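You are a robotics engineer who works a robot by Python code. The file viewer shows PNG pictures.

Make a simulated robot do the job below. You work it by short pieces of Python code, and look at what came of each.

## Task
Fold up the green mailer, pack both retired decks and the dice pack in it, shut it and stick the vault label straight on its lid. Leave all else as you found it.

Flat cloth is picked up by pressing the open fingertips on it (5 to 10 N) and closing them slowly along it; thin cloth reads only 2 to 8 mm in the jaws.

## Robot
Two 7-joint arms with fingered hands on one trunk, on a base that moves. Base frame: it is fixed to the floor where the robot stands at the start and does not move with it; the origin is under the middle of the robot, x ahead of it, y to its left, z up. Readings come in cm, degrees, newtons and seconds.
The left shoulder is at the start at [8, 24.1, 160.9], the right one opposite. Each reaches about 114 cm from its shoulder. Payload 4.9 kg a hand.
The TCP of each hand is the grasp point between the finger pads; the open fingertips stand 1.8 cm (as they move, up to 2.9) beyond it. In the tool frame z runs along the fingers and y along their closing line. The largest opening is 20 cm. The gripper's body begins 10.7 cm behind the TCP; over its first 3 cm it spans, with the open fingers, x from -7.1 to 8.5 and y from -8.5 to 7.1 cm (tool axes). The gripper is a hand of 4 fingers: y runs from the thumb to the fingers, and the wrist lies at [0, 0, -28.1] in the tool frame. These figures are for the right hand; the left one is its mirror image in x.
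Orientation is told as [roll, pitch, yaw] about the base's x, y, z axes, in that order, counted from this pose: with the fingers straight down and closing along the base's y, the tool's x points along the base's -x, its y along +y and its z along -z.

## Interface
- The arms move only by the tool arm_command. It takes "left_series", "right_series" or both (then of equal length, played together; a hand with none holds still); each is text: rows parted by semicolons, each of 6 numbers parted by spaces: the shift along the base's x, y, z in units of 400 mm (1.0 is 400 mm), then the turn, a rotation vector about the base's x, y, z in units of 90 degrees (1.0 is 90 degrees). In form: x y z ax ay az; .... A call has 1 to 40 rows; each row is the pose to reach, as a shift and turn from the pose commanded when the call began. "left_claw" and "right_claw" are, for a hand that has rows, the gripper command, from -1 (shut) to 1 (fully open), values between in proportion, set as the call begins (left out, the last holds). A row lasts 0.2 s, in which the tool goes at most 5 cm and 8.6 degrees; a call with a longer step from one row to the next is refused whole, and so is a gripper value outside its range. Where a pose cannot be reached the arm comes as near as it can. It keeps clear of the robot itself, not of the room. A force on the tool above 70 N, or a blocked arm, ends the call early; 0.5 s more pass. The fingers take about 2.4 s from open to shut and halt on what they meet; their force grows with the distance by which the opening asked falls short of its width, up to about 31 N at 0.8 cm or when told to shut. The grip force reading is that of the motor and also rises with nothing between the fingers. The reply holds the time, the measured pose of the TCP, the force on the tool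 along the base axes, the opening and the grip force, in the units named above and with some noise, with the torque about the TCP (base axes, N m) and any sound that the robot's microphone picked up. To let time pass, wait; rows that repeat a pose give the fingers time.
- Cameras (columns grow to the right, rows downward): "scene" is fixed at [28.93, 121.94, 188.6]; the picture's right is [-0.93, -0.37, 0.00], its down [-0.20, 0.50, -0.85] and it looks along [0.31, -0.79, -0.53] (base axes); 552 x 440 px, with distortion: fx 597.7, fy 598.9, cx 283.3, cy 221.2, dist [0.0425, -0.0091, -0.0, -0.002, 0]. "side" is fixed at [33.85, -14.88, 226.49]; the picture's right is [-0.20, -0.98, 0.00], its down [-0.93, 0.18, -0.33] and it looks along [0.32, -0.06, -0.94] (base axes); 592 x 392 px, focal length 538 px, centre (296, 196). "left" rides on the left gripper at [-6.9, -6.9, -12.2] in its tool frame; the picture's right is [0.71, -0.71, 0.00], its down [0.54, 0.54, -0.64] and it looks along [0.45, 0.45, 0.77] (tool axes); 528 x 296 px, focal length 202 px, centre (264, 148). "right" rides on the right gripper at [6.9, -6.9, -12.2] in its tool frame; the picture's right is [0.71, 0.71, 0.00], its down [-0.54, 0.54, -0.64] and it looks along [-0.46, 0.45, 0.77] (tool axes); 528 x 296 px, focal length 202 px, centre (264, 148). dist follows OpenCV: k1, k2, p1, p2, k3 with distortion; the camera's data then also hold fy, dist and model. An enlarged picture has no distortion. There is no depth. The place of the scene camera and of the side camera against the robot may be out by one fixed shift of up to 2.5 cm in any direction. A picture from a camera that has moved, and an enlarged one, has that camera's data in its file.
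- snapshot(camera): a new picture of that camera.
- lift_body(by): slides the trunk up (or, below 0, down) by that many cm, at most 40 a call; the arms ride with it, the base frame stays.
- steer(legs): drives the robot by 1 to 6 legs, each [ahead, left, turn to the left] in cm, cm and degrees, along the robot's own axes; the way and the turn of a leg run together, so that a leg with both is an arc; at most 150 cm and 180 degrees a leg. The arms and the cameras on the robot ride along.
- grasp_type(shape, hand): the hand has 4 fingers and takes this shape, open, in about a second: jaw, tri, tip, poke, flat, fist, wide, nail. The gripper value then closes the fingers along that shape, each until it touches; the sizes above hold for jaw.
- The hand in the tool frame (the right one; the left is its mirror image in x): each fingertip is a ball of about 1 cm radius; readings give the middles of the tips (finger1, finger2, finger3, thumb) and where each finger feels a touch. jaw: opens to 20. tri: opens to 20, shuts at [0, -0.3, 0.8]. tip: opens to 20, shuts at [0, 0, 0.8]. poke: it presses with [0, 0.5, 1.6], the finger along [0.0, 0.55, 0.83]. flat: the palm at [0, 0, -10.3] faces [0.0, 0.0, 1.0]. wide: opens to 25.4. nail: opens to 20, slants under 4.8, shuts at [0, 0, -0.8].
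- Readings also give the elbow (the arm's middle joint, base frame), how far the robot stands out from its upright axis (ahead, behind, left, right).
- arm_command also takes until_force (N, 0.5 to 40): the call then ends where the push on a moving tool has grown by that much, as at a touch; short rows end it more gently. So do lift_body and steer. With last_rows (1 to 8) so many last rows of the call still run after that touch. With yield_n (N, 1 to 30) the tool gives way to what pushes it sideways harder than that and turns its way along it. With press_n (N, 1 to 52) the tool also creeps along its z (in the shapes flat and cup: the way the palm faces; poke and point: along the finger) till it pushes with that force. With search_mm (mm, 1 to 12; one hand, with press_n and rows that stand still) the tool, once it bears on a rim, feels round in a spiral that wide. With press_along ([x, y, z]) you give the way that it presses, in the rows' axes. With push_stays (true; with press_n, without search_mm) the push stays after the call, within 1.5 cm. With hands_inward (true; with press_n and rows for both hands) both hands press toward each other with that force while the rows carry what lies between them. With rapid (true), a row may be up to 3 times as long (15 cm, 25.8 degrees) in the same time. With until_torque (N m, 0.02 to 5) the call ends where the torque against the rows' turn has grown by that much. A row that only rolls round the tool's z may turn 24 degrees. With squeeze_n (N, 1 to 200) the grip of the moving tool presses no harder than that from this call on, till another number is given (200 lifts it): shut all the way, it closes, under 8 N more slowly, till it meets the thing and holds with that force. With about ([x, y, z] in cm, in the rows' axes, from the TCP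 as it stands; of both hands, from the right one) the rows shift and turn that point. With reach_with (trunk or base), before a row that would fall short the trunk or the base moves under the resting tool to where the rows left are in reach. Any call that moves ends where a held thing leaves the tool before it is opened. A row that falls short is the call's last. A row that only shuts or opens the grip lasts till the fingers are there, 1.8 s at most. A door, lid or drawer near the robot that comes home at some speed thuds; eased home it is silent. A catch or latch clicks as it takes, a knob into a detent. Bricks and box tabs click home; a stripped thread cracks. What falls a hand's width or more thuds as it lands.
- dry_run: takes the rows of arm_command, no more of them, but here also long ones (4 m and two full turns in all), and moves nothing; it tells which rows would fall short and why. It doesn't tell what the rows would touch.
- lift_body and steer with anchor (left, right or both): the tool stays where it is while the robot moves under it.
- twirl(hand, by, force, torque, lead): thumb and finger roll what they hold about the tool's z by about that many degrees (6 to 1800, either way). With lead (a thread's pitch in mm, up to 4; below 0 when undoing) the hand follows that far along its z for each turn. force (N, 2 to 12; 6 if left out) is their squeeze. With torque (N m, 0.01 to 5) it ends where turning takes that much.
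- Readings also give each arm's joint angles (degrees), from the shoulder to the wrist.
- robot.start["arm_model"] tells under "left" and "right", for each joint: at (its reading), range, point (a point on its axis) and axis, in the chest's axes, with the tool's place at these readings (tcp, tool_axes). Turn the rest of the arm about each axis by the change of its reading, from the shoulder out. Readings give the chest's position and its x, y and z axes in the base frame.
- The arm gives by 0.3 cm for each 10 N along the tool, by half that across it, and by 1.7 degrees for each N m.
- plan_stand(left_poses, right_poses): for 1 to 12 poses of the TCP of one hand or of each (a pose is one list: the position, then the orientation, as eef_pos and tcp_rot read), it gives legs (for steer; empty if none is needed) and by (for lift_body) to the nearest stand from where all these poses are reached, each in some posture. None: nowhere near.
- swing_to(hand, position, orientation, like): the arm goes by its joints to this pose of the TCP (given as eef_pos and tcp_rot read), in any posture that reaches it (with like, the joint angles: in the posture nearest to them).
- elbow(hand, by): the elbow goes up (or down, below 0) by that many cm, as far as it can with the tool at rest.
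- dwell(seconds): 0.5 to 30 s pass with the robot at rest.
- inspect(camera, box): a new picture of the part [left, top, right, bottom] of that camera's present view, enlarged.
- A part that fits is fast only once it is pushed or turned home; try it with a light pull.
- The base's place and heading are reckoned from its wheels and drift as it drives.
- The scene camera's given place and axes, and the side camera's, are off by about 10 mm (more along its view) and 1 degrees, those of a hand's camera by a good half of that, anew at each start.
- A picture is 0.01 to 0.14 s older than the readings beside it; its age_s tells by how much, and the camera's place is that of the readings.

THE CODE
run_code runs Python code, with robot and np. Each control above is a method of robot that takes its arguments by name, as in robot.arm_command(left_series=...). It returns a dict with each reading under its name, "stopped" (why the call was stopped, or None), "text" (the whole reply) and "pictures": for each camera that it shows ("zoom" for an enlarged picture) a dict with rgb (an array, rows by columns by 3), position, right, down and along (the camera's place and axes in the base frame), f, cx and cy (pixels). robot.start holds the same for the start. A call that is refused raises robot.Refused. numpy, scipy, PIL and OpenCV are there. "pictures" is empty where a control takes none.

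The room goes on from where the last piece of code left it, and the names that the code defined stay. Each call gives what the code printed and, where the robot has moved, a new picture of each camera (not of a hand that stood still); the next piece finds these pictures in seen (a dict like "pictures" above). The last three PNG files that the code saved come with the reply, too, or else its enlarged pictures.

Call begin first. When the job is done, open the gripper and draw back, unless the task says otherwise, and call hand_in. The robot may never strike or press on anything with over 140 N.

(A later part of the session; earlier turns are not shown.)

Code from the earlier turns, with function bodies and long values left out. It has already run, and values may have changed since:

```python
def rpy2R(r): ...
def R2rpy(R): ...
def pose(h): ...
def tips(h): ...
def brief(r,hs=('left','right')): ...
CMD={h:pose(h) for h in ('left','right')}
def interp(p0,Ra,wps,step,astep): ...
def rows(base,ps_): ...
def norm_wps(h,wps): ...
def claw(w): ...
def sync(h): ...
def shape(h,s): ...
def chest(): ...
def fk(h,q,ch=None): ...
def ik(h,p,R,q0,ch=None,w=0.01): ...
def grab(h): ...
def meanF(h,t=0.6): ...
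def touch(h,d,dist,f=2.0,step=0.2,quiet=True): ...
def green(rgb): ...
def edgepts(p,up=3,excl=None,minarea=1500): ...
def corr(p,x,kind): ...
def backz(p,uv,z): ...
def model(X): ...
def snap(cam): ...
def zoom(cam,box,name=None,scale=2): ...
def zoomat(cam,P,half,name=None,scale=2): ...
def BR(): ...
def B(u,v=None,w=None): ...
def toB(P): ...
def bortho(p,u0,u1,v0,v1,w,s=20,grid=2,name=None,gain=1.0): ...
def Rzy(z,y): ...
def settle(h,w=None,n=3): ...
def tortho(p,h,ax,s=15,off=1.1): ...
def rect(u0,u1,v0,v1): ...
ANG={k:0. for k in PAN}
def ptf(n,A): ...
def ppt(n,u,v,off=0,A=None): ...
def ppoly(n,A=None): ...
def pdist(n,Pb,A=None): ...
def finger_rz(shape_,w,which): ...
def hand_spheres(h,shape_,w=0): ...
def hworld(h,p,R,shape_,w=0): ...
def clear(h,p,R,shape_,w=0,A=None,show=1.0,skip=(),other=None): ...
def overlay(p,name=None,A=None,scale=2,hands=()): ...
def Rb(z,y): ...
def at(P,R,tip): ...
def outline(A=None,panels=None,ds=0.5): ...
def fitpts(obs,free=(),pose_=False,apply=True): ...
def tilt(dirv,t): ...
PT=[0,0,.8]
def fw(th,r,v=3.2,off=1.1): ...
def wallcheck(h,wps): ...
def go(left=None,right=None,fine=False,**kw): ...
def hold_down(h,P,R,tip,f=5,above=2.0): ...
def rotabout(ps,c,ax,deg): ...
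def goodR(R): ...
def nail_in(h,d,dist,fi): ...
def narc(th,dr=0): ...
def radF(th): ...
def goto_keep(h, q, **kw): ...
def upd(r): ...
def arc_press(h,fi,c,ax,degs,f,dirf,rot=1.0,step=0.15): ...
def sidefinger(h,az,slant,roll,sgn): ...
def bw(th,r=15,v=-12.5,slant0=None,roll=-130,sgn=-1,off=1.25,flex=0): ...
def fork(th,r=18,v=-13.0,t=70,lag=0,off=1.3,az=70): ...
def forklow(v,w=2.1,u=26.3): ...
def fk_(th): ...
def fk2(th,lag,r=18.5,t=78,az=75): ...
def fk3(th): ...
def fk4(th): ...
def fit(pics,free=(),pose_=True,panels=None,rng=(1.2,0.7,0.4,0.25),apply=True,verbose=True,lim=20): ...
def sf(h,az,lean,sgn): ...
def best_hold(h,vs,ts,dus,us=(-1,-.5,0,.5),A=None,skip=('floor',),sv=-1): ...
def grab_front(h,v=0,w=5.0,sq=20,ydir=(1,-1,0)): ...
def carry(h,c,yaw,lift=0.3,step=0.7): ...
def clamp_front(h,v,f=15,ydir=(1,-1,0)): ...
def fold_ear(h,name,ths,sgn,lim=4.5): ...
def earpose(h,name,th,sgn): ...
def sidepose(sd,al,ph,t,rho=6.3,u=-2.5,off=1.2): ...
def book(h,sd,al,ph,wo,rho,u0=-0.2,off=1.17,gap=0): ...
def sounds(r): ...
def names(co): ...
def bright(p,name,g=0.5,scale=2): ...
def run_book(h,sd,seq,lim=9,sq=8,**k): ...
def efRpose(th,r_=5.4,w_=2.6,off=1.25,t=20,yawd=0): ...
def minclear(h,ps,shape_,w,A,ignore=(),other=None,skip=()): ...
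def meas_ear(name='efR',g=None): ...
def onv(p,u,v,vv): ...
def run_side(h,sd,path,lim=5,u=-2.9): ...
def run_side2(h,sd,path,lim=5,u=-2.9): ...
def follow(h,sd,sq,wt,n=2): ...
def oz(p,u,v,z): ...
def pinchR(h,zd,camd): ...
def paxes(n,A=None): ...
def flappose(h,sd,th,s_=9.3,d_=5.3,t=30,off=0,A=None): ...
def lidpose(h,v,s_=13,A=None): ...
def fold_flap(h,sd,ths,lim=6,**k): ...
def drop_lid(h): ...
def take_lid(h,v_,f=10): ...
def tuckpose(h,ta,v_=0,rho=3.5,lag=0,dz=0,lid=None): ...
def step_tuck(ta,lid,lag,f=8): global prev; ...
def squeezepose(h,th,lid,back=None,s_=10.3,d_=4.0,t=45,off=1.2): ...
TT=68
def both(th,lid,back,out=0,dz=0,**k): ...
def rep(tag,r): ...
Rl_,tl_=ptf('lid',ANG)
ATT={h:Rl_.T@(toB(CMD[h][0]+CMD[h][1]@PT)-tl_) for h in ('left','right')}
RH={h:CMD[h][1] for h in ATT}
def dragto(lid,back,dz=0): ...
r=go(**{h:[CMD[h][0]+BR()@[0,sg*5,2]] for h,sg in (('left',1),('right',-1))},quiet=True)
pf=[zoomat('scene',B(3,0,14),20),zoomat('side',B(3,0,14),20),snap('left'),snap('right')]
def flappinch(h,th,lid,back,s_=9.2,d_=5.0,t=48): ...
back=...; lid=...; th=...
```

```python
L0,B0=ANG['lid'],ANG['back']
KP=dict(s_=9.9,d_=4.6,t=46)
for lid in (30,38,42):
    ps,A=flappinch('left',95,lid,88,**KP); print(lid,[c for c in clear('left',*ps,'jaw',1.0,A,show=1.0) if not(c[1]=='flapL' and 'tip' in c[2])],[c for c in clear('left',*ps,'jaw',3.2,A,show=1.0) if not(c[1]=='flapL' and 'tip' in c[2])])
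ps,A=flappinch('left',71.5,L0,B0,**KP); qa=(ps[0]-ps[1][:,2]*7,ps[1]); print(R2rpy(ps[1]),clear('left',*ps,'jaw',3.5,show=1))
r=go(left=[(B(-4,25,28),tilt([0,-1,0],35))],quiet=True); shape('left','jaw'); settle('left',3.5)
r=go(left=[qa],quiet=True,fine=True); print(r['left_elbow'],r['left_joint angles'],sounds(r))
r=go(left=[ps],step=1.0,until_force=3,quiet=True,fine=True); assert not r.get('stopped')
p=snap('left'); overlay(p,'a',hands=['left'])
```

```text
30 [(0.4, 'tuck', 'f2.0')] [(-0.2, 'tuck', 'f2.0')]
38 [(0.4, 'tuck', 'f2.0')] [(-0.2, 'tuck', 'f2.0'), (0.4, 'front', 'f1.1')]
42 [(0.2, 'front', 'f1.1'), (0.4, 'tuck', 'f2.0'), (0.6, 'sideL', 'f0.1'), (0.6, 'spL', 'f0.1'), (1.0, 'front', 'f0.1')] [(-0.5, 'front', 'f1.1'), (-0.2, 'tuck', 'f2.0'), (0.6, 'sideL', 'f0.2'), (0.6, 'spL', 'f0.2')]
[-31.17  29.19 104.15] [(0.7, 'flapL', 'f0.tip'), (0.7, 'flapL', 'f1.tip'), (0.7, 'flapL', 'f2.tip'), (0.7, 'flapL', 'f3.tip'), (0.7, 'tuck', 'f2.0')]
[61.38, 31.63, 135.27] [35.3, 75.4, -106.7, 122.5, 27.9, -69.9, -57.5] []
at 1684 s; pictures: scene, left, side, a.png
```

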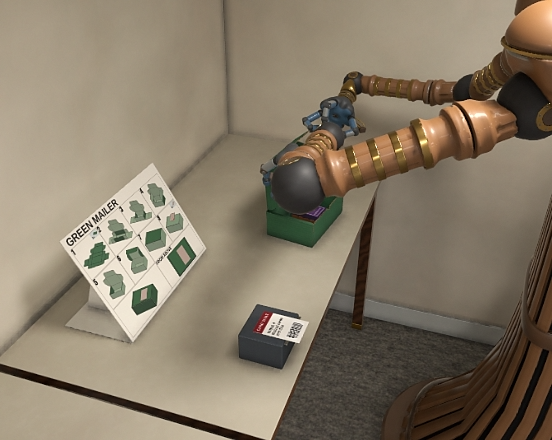

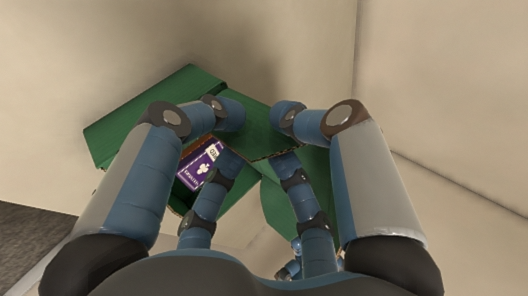

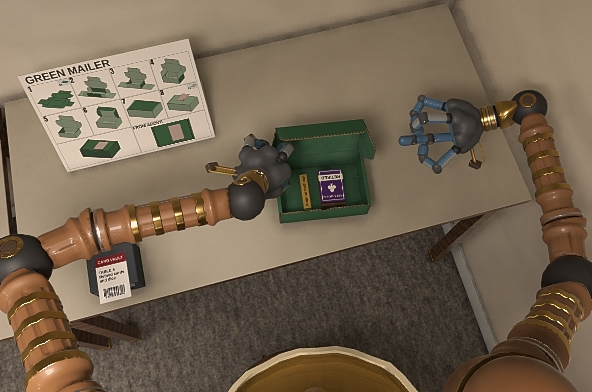

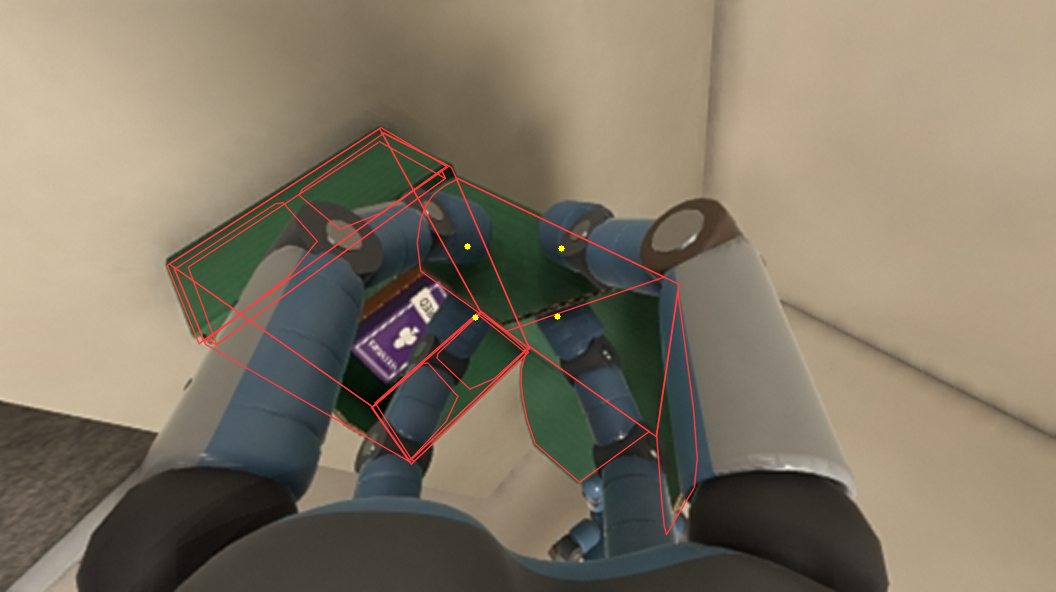

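```python
r=go(left=[(None,None)],lw=0,squeeze_n=28,hold=4,quiet=True); r=settle('left',0); print(r['left_gripper_width'],r['left_finger_force'],r['left_ft_force'],r['left_torque'])
def pair(thL,thR,lid,back,dz=0,out=0):
    a=flappinch('left',thL,lid,back,**KP)[0]; b=squeezepose('right',thR,lid,back,t=TT,d_=4.3)[0]
    return dict(left=[(a[0]+[0,0,dz],a[1])],right=[(b[0]+BR()@[0,-out,0],b[1])])
r=go(right=pair(71.5,66,L0,B0,out=0.6)['right'],step=1.2,until_force=3,quiet=True,fine=True); assert not r.get('stopped')
for a_,b_ in [(74,74),(81,82),(88,90),(94,98)]:
    r=go(**pair(a_,b_,L0,B0,dz=-0.08),step=0.3,astep=2,until_force=9,quiet=True,hold=1); rep(a_,r); print('   ',r['left_torque'])
    if r.get('stopped'): break
ANG.update(flapL=a_,flapR=95)
pf=[zoomat('scene',B(3,0,14),20),zoomat('side',B(3,0,14),18),snap('right')]
fit(pf,free=['back','lid','flapL','flapR'],apply=False); overlay(pf[1],'a',hands=['left','right'])
```

```text
0.73 28.1 [-0.5, 0.0, -0.2] [0.0, 0.03, 0.03]
74 [ 0.2 -0.1  0.7] [-0.2  1.   0.7] [True, False] []
    [-0.04, 0.05, -0.03]
81 [-0.5  1.1  1.7] [-0.1 -0.4 -0.8] [True, True] []
    [0.01, -0.05, -0.02]
88 [0.5 1.4 0.7] [-0.4 -0.7 -0.1] [True, True] []
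    [-0.03, -0.02, 0.0]
94 [-0.2  0.9  0.2] [-0.4 -1.5  0. ] [True, True] []
    [-0.02, -0.01, 0.04]
fit c [ 81.27 -31.1 ] yaw -4.87 {'back': 87.0, 'lid': -1.9, 'flapL': 98.2, 'flapR': 96.4} n 870 med 0.098 {'sideL': 40, 'inR': 16, 'spR': 32, 'lid': 133, 'tuck': 171, 'flapR': 48, 'flapL': 70, 'spL': 36, 'sideR': 63, 'efR': 33, 'ebL': 23, 'ebR': 12, 'efL': 5, 'back': 29, 'front': 89, 'floor': 31, 'inL': 39}
at 1696 s; pictures: scene, right, left, side, a.png
```

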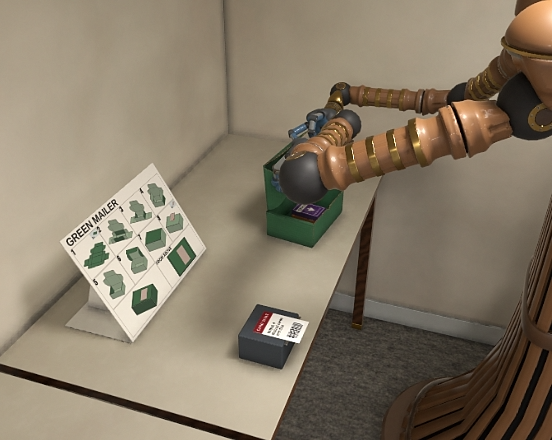

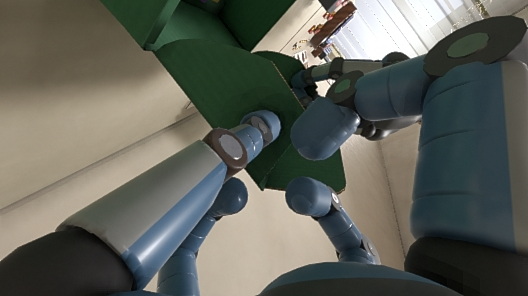

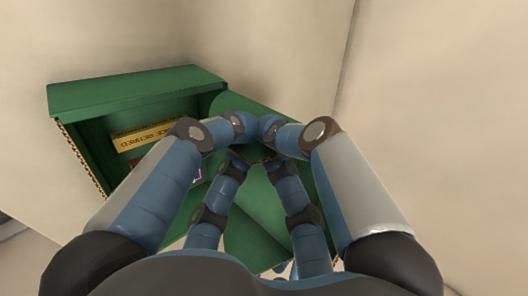

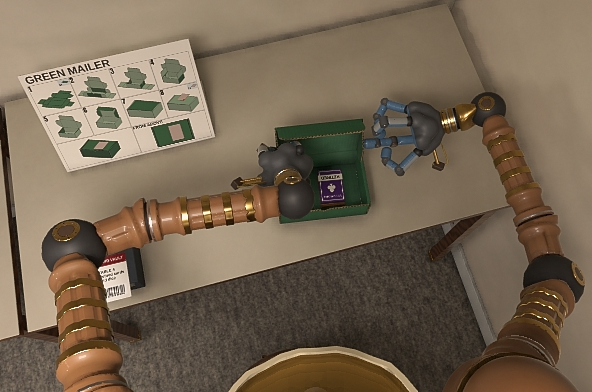

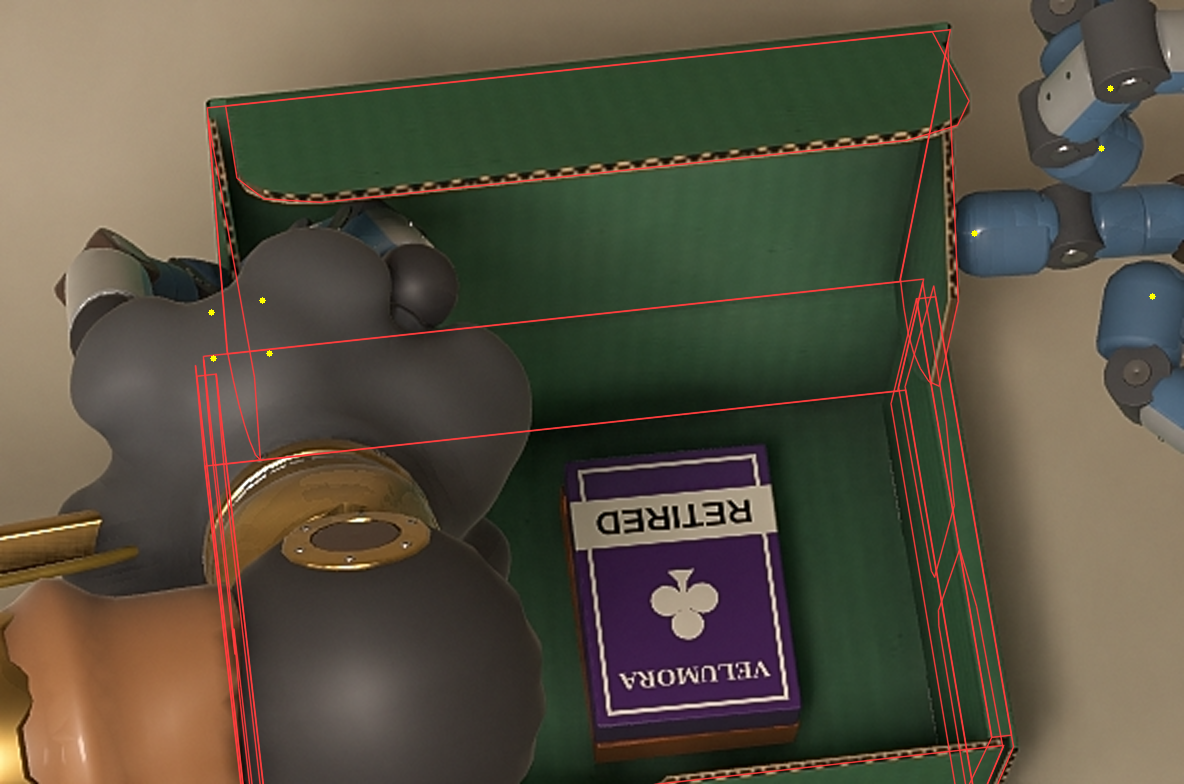

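```python
for lid,back in [(4,87.5),(10,88),(16,88.3),(22,88.5)]:
    r=go(**pair(92,97,lid,back,dz=-0.15),step=0.35,astep=1.5,until_force=9,quiet=True,hold=1); rep(lid,r); print('   ',r['left_torque'])
    if r.get('stopped'): break
ANG.update(lid=lid,back=back,flapL=95,flapR=95)
pf=[zoomat('scene',B(3,0,14),20),zoomat('side',B(3,0,14),18),snap('right')]
fit(pf,free=['back','lid','flapL','flapR'],apply=False); overlay(pf[1],'a',hands=['left','right'])
bright(zoomat('left',B(6,11,9),6),'b',0.6); bright(zoomat('right',B(6,-11,9),6),'c',0.6)
```

```text
4 [0.8 1.8 0. ] [ 0.6 -2.2  0.4] [True, True] []
    [-0.05, 0.02, 0.05]
10 [0.7 1.9 3.7] [-1.  -1.2 -0.1] [True, True] []
    [-0.05, 0.05, 0.06]
16 [-1.1  0.4  4.1] [ 0.1 -2.5  1.3] [True, True] []
    [-0.1, -0.04, -0.02]
22 [-2.3  2.5  5.9] [-0.2 -0.5  0. ] [True, True] []
    [-0.03, -0.03, 0.02]
fit c [ 81.22 -31.26] yaw -4.92 {'back': 86.7, 'lid': 23.8, 'flapL': 91.7, 'flapR': 97.2} n 958 med 0.136 {'sideL': 90, 'inR': 12, 'spR': 21, 'lid': 160, 'tuck': 210, 'flapR': 32, 'flapL': 72, 'spL': 45, 'sideR': 45, 'efR': 4, 'ebL': 26, 'ebR': 19, 'efL': 24, 'back': 47, 'front': 59, 'floor': 33, 'inL': 59}
at 1703 s; pictures: scene, right, left, side, a.png, b.png, c.png
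```

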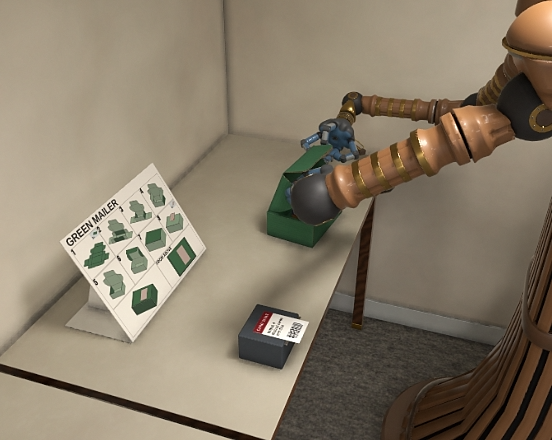

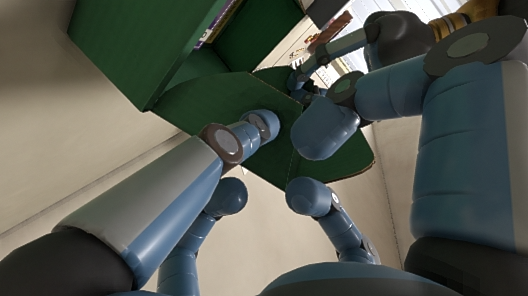

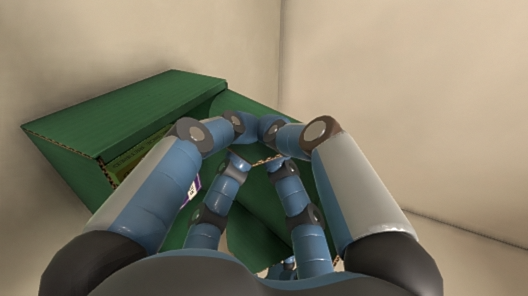

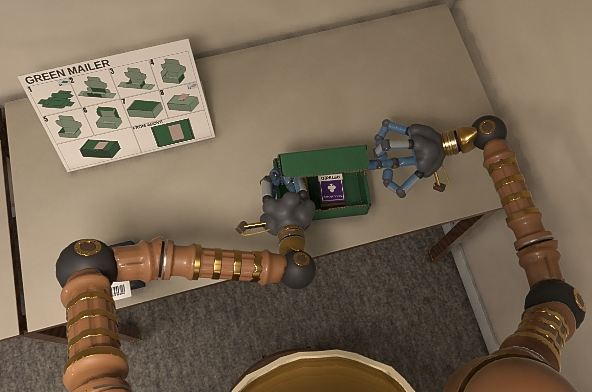

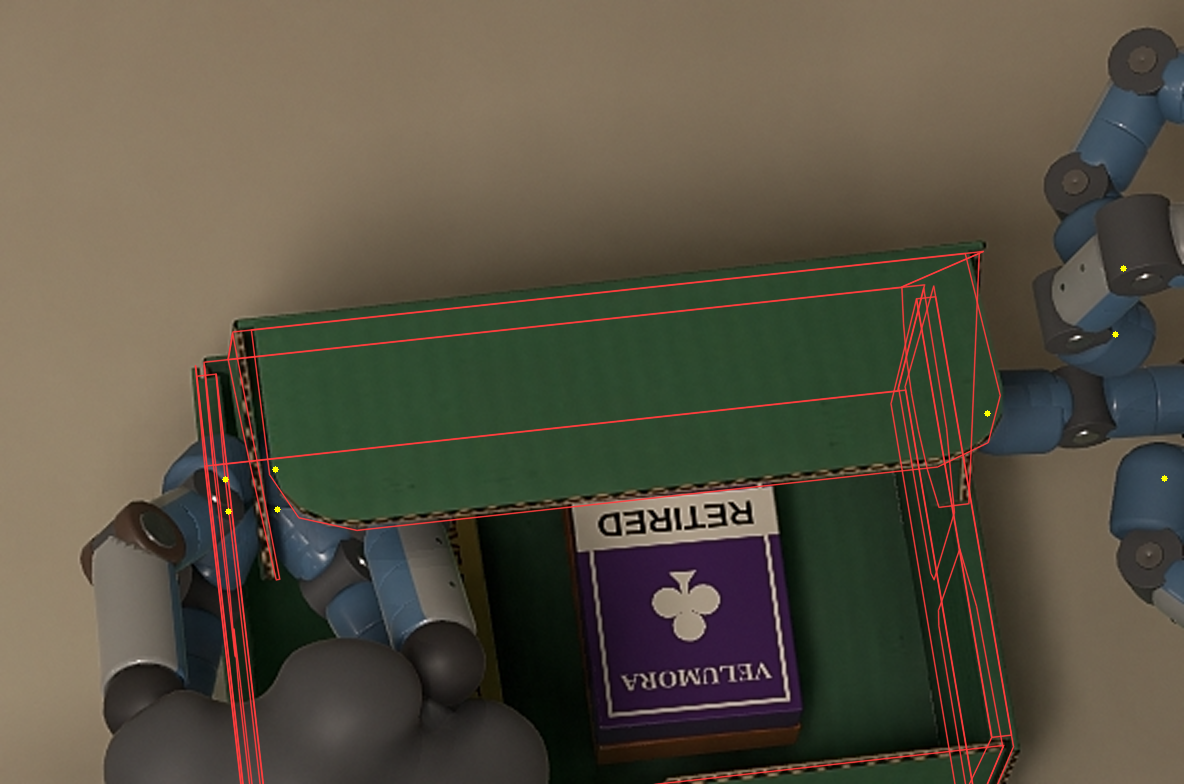

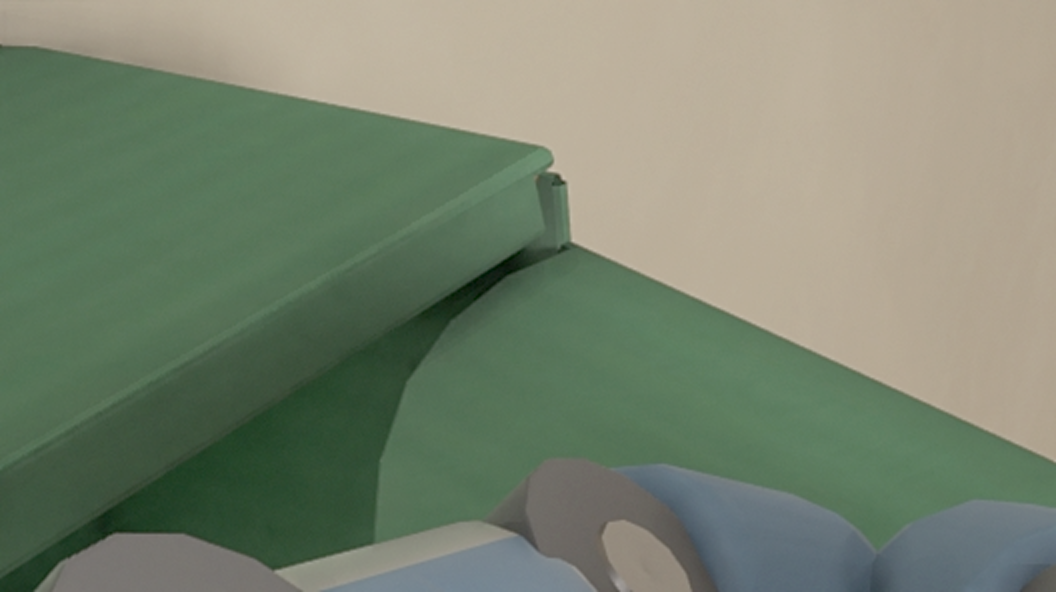

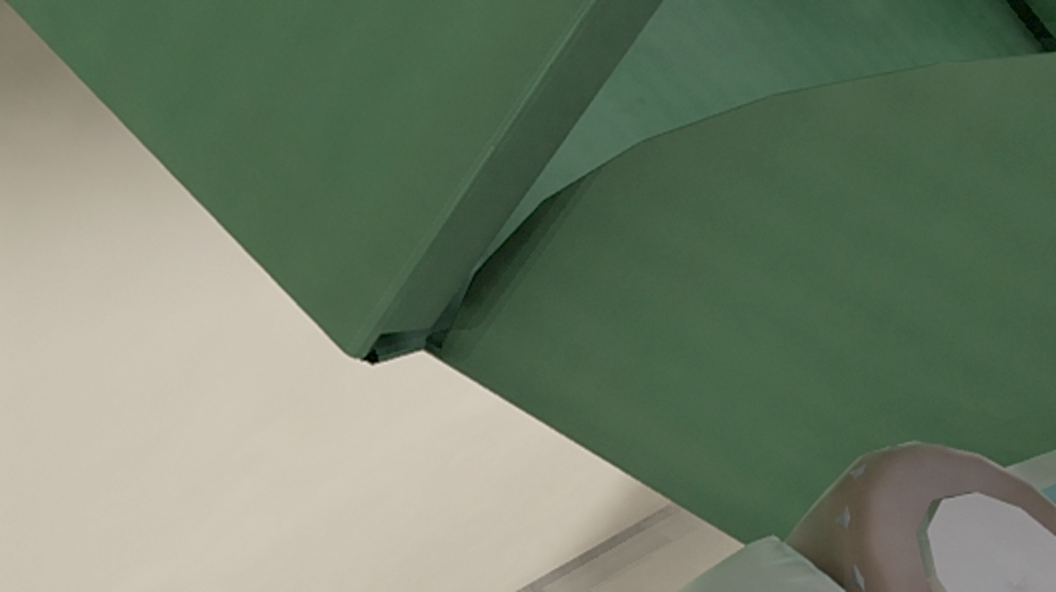

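```python
for lid,back,dz in [(28,88.3,-0.08),(33,88,0),(38,88,0),(42,88,0)]:
    r=go(**pair(93.5,96,lid,back,dz=dz),step=0.35,astep=1.5,until_force=9,quiet=True,hold=1); rep(lid,r); print('   ',r['left_torque'],r.get('left_touch'))
    if r.get('stopped'): break
ANG.update(lid=lid,back=back,flapL=93,flapR=95)
pf=[zoomat('scene',B(3,0,12),20),zoomat('side',B(3,0,12),18),snap('right')]
fit(pf,free=['back','lid','tuck','flapL','flapR']); overlay(pf[1],'a',hands=['left','right'])
bright(zoomat('left',B(4,11,9),7),'b',0.6); bright(zoomat('right',B(4,-11,9),7),'c',0.6); print(r['left_elbow'])
```

```text
28 [-2.9  1.1  4. ] [ 0.2 -1.1 -0.1] [True, True] []
    [-0.03, -0.04, 0.0] [[-0.59, 0.16, 0.67], [-0.2, 0.59, 0.64], [0.59, -0.27, 0.74], [0.18, -0.56, 0.67]]
33 [-2.5  1.   3.1] [-0.2 -0.3 -0.1] [True, True] []
    [-0.05, -0.06, -0.04] [[-0.55, 0.13, 0.75], [-0.36, 0.67, 0.64], [0.61, -0.3, 0.7], [0.21, -0.71, 0.63]]
38 [-1.5 -0.   2.6] [-0.2 -0.8  0.3] [True, True] []
    [0.01, -0.01, -0.05] [[-0.56, 0.06, 0.61], [-0.34, 0.57, 0.66], [0.71, -0.27, 0.72], [0.22, -0.56, 0.65]]
42 [-2.7 -0.7  3.9] [-0.2 -1.   0.3] [True, True] []
    [-0.05, -0.07, -0.05] [[-0.58, 0.11, 0.71], [-0.28, 0.56, 0.79], [0.66, -0.3, 0.62], [0.19, -0.58, 0.72]]
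fit c [ 81.36 -31.09] yaw -5.29 {'back': 88.5, 'lid': 40.4, 'tuck': 57.2, 'flapL': 92.3, 'flapR': 82.3} n 938 med 0.105 {'sideL': 72, 'inR': 8, 'spR': 22, 'lid': 145, 'tuck': 120, 'flapR': 65, 'flapL': 58, 'spL': 35, 'sideR': 61, 'efR': 9, 'ebL': 37, 'ebR': 27, 'efL': 31, 'back': 131, 'front': 45, 'floor': 35, 'inL': 37}
[56.25, 17.7, 117.62]
at 1708 s; pictures: scene, right, left, side, a.png, b.png, c.png
```

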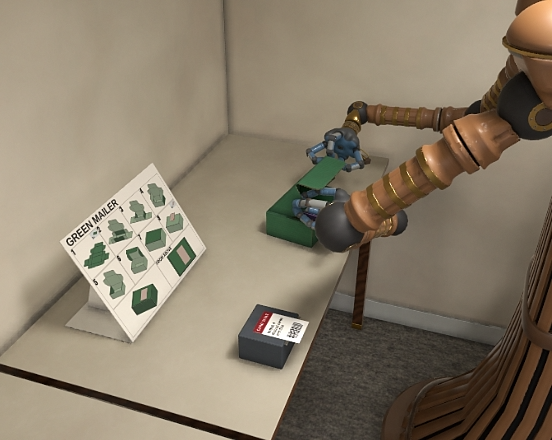

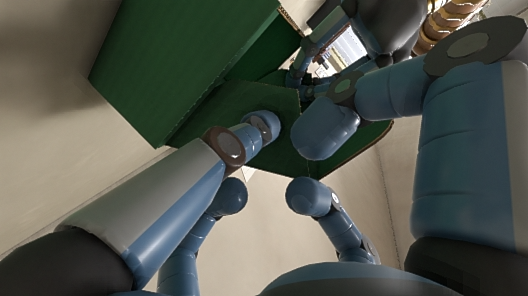

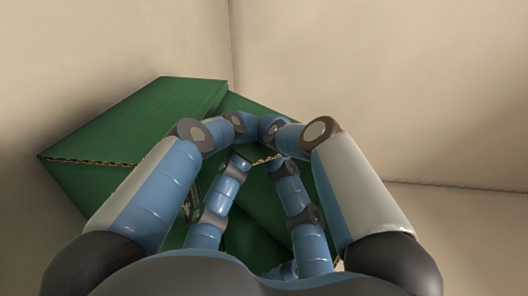

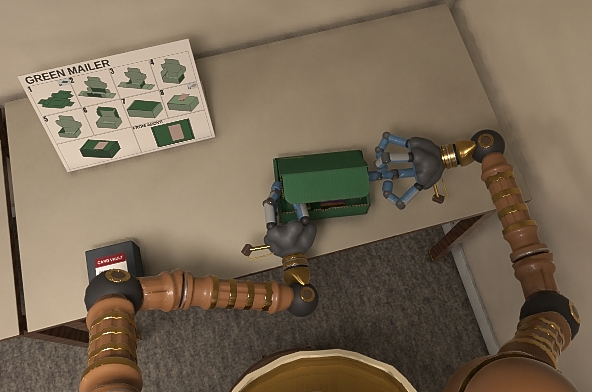

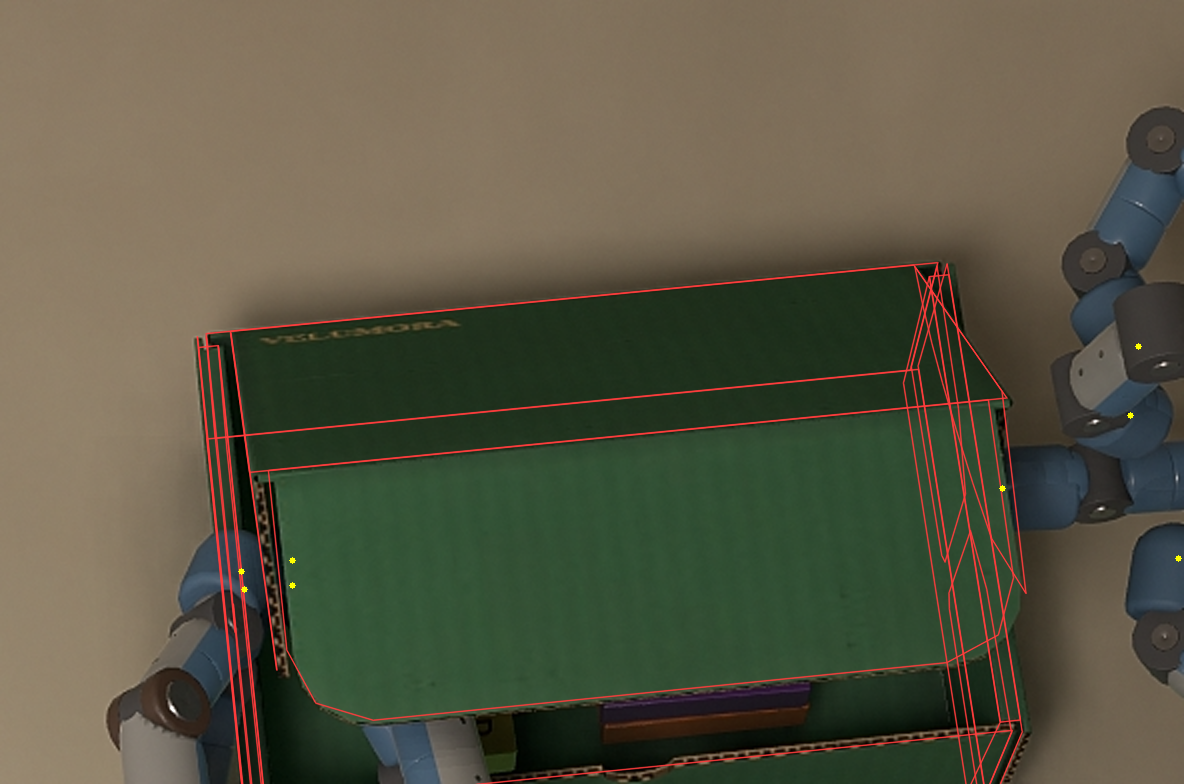

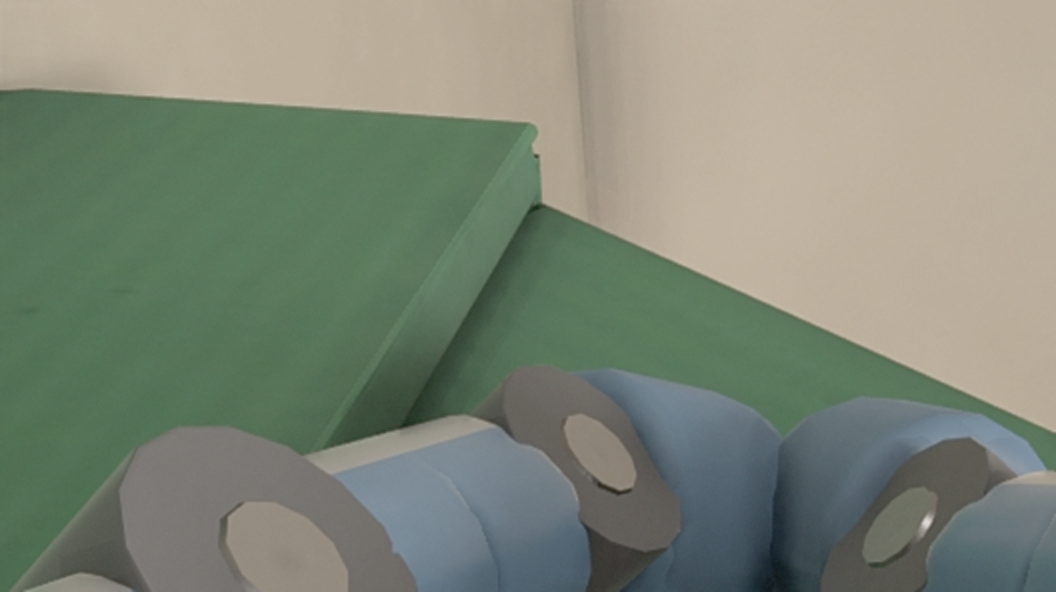

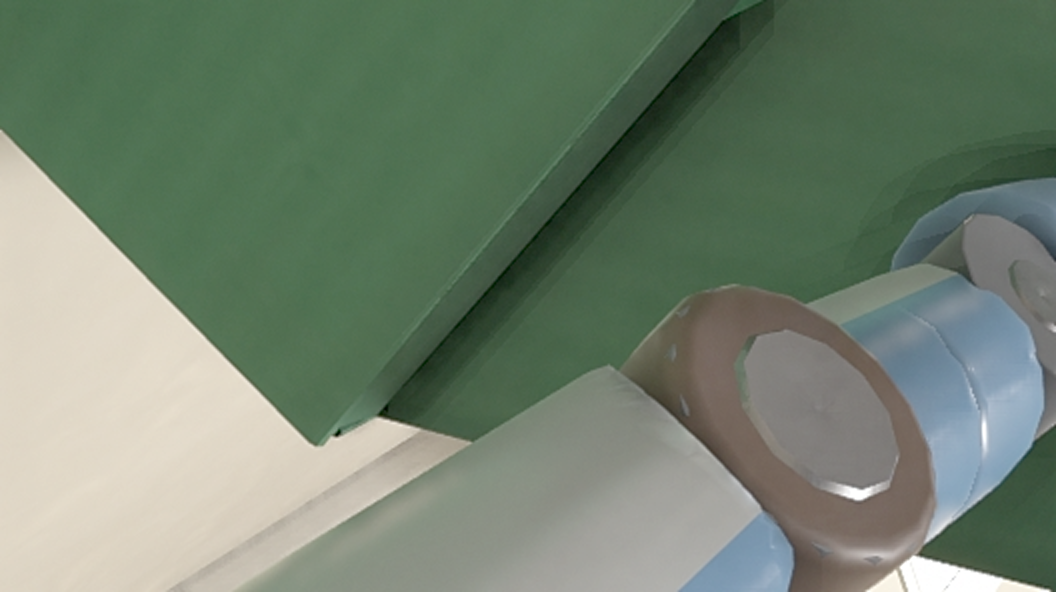

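```python
r=go(right=[CMD['right'][0]+BR()@[0,-2,0],CMD['right'][0]+BR()@[0,-7,4]],step=0.6,quiet=True); rep('off',r)
ANG.update(flapR=88,tuck=55)
def vpose(h,lid,ta,a=4.5,rho=4.5,v0=-1.0,back=None,gap=0,off=1.17):
    A={'lid':lid,'tuck':ta}
    if back is not None: A['back']=back
    Pl=ppt('lid',30.95-a,v0,-off-gap,A); Pt=ppt('tuck',30.95+rho,v0,-off-gap,A)
    d=Pt-Pl; D=np.linalg.norm(d); d/=D; z=np.array([-d[2],0,d[0]]); 
    if z[2]>0: z=-z
    return at(B((Pl+Pt)/2),pinchR(h,z,d),PT),2*(D/np.sqrt(2)-1),A,np.degrees(np.arctan2(z[0],-z[2]))
Lh=('left',*pose('left'),'jaw',0.8)
q=[50,70,-95,100,70,-85,0]
for lid,ta,rho,oth in [(40.4,55,4.5,Lh),(45,70,4.5,None),(50,90,4.5,None),(54,106,4.5,None),(62,106,4.5,None),(68,104,4.3,None),(72,102,3.5,None)]:
    ps,w,A,t=vpose('right',lid,ta,rho=rho,back=88); q,e,el=ik('right',*ps,q)
    print(lid,ta,'tilt %.0f w %.1f'%(t,w),'tip',ppt('tuck',38.45,0,-0.14,A).round(2),round(e,2),q.round(0),el.round(0),[c for c in clear('right',*ps,'jaw',w,A,show=0.7,other=oth) if not(c[1] in('lid','tuck') and 'tip' in c[2])])
r=go(right=[(B(-2,-24,26),tilt([1,1,0],0))],quiet=True); shape('right','jaw')
```

```text
off [-2.4  0.3  3. ] [0.7 1.  0.4] [True, False] []
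40.4 55 tilt -24 w 10.8 tip [-8.86  0.   19.83] 0.01 [  37.   71.  -90.   83.   90. -102.    8.] [ 60. -60. 133.] [(2.7, 'other f2.1', 'f0.tip')]
45 70 tilt -12 w 10.3 tip [-9.24  0.   16.55] 0.01 [ 43.  70. -93.  96.  80. -96.  14.] [ 57. -63. 132.] []
50 90 tilt 3 w 9.3 tip [-8.32  0.   12.94] 0.01 [ 49.  68. -98. 109.  64. -89.  22.] [ 54. -66. 130.] []
54 106 tilt 15 w 8.3 tip [-6.81  0.   10.71] 0.01 [  53.   66. -103.  117.   49.  -85.   28.] [ 51. -68. 129.] []
62 106 tilt 23 w 8.3 tip [-7.    0.    8.63] 0.01 [  56.   64. -109.  122.   36.  -83.   33.] [ 49. -68. 127.] []
68 104 tilt 27 w 8.3 tip [-7.2  0.   7.1] 0.0 [  57.   63. -113.  123.   29.  -82.   35.] [ 48. -69. 126.] []
72 102 tilt 25 w 7.8 tip [-7.34  0.    6.08] 0.0 [  57.   63. -112.  122.   32.  -82.   34.] [ 48. -68. 126.] [(0.6, 'front', 'f0.tip'), (0.6, 'front', 'f3.tip')]
at 1717 s; pictures: scene, right, side
```

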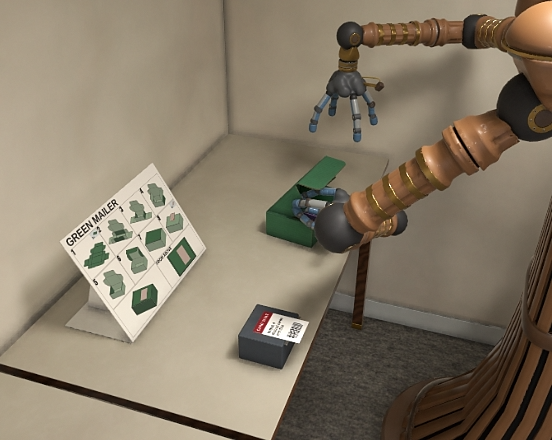

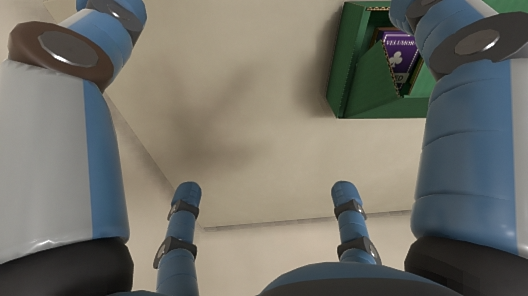

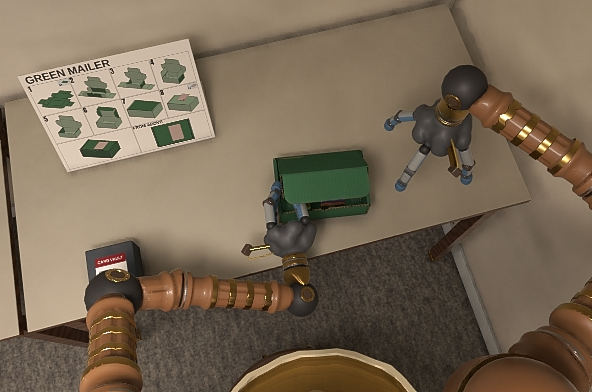

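```python
pf=[zoomat('scene',B(0,0,12),20),zoomat('side',B(0,0,12),18),snap('right')]
fit(pf,free=['back','lid','tuck'])
LD,BKk,TA=ANG['lid'],ANG['back'],ANG['tuck']
ps,w,A,t=vpose('right',LD,TA,v0=-1.2)
r=go(right=[B(-2,-12,30),(ps[0]-ps[1][:,2]*6,ps[1])],rw=w,quiet=True,fine=True,squeeze_n=25); settle('right',w)
r=go(right=[(ps[0]-ps[1][:,2]*0.8,ps[1])],step=0.8,until_force=2.5,quiet=True,fine=True); assert not r.get('stopped')
r=go(right=[ps],step=0.2,until_force=2.5,quiet=True,hold=2); print(r['right_ft_force'],r.get('right_touch'),r['left_ft_force'])
print(toB(tips('right')))
p=snap('right'); overlay(p,'a',hands=['right'])
```

```text
fit c [ 81.38 -31.23] yaw -5.53 {'back': 88.6, 'lid': 40.5, 'tuck': 57.3} n 1161 med 0.115 {'sideL': 69, 'inR': 26, 'spR': 23, 'lid': 167, 'tuck': 137, 'flapR': 92, 'flapL': 54, 'spL': 22, 'sideR': 83, 'efR': 35, 'ebL': 18, 'ebR': 36, 'efL': 16, 'back': 148, 'front': 115, 'floor': 99, 'inL': 21}
[0.1, -1.1, 1.0] [[6.47, 0.55, 1.93], None, [-6.3, -0.56, 1.97], None] [-1.7, 0.6, 1.4]
[[-6.22  3.47 20.63]
 [ 2.12  3.41 17.23]
 [ 2.1  -5.56 17.15]
 [-6.12 -5.53 20.62]]
at 1729 s; pictures: scene, right, side, a.png
```

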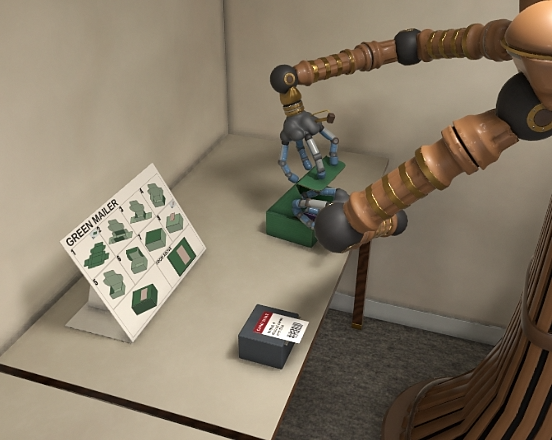

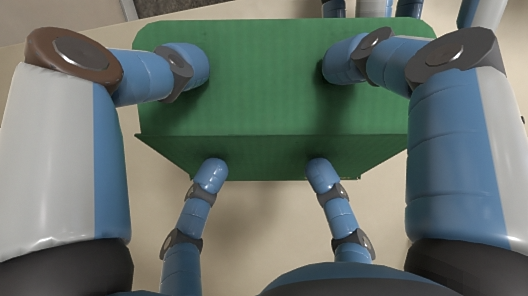

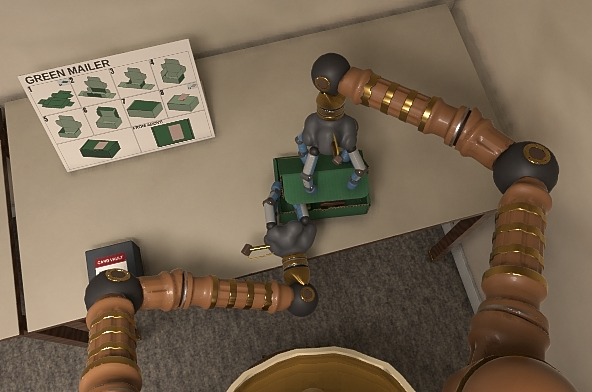

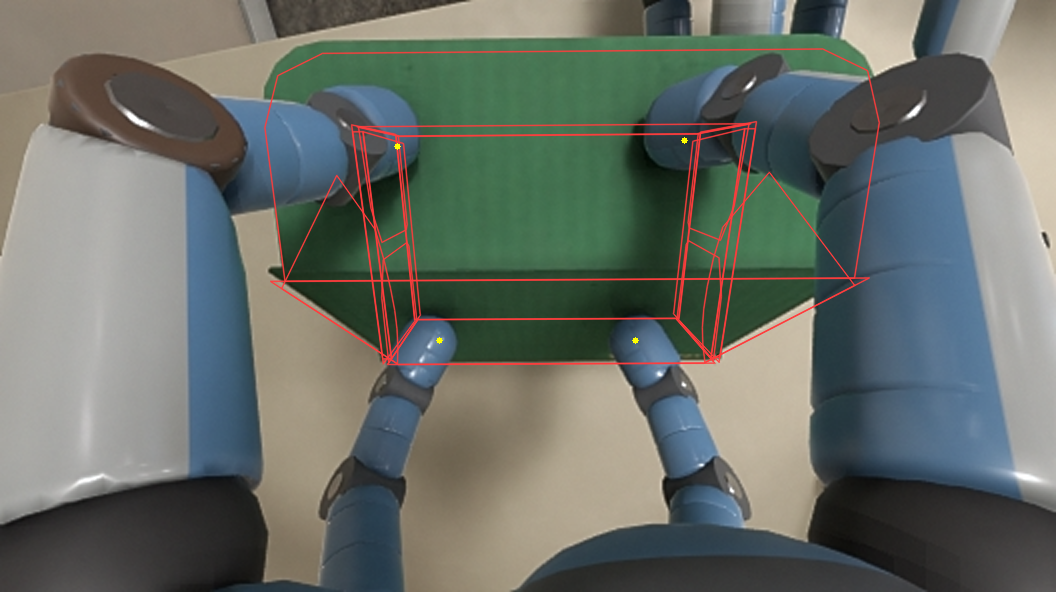

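```python
sync('left')
r=go(left=[(None,None)],lw=2.0,hold=4,quiet=True); rep('open',r); r=settle('left',2.0); sync('left'); print(r['left_gripper_width'],r.get('left_touch'))
ps=CMD['left']
for d_ in (2.5,5,8,13):
    r=go(left=[(ps[0]-ps[1][:,2]*d_+[0,0,0.15+0.05*d_]+BR()@[0,0.3,0],ps[1])],step=0.6,quiet=True,until_force=4); print(d_,r['left_ft_force'],r.get('left_touch'),r['right_ft_force'])
    assert not r.get('stopped')
r=go(left=[(B(-14,24,22),pinchR('left',[0.5,-0.3,-0.8],[0,1,0]))],quiet=True); print(r['left_elbow'])
pf=[zoomat('scene',B(0,0,10),17),zoomat('side',B(0,0,12),18),snap('right'),snap('left')]
fit(pf,free=['back','lid','tuck']); overlay(pf[0],'a',hands=['right']); overlay(pf[3],'b')
```

```text
open [0.4 1.9 3.7] [ 0.  -0.5  3.2] [False, False] []
1.98 [None, [-0.81, 6.59, -4.66], [6.66, -0.8, -7.0], None]
2.5 [-0.3, 0.1, -3.4] [None, None, [6.82, -0.82, -4.56], None] [-1.3, -0.8, 6.0]
5 [-0.3, -0.1, 1.0] None [0.0, 1.6, 1.9]
8 [-0.3, 0.3, 0.4] None [-0.1, -0.9, 0.3]
13 [0.2, -0.2, -0.3] None [1.1, -0.9, 0.0]
[50.32, 44.7, 134.53]
fit c [ 81.43 -31.11] yaw -5.15 {'back': 89.6, 'lid': 40.3, 'tuck': 54.9} n 1436 med 0.151 {'sideL': 132, 'inR': 21, 'spR': 33, 'lid': 186, 'tuck': 159, 'flapR': 58, 'flapL': 101, 'spL': 58, 'sideR': 52, 'efR': 26, 'ebL': 83, 'ebR': 12, 'efL': 48, 'back': 140, 'front': 131, 'floor': 124, 'inL': 72}
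at 1742 s; pictures: scene, left, side, a.png, b.png
```

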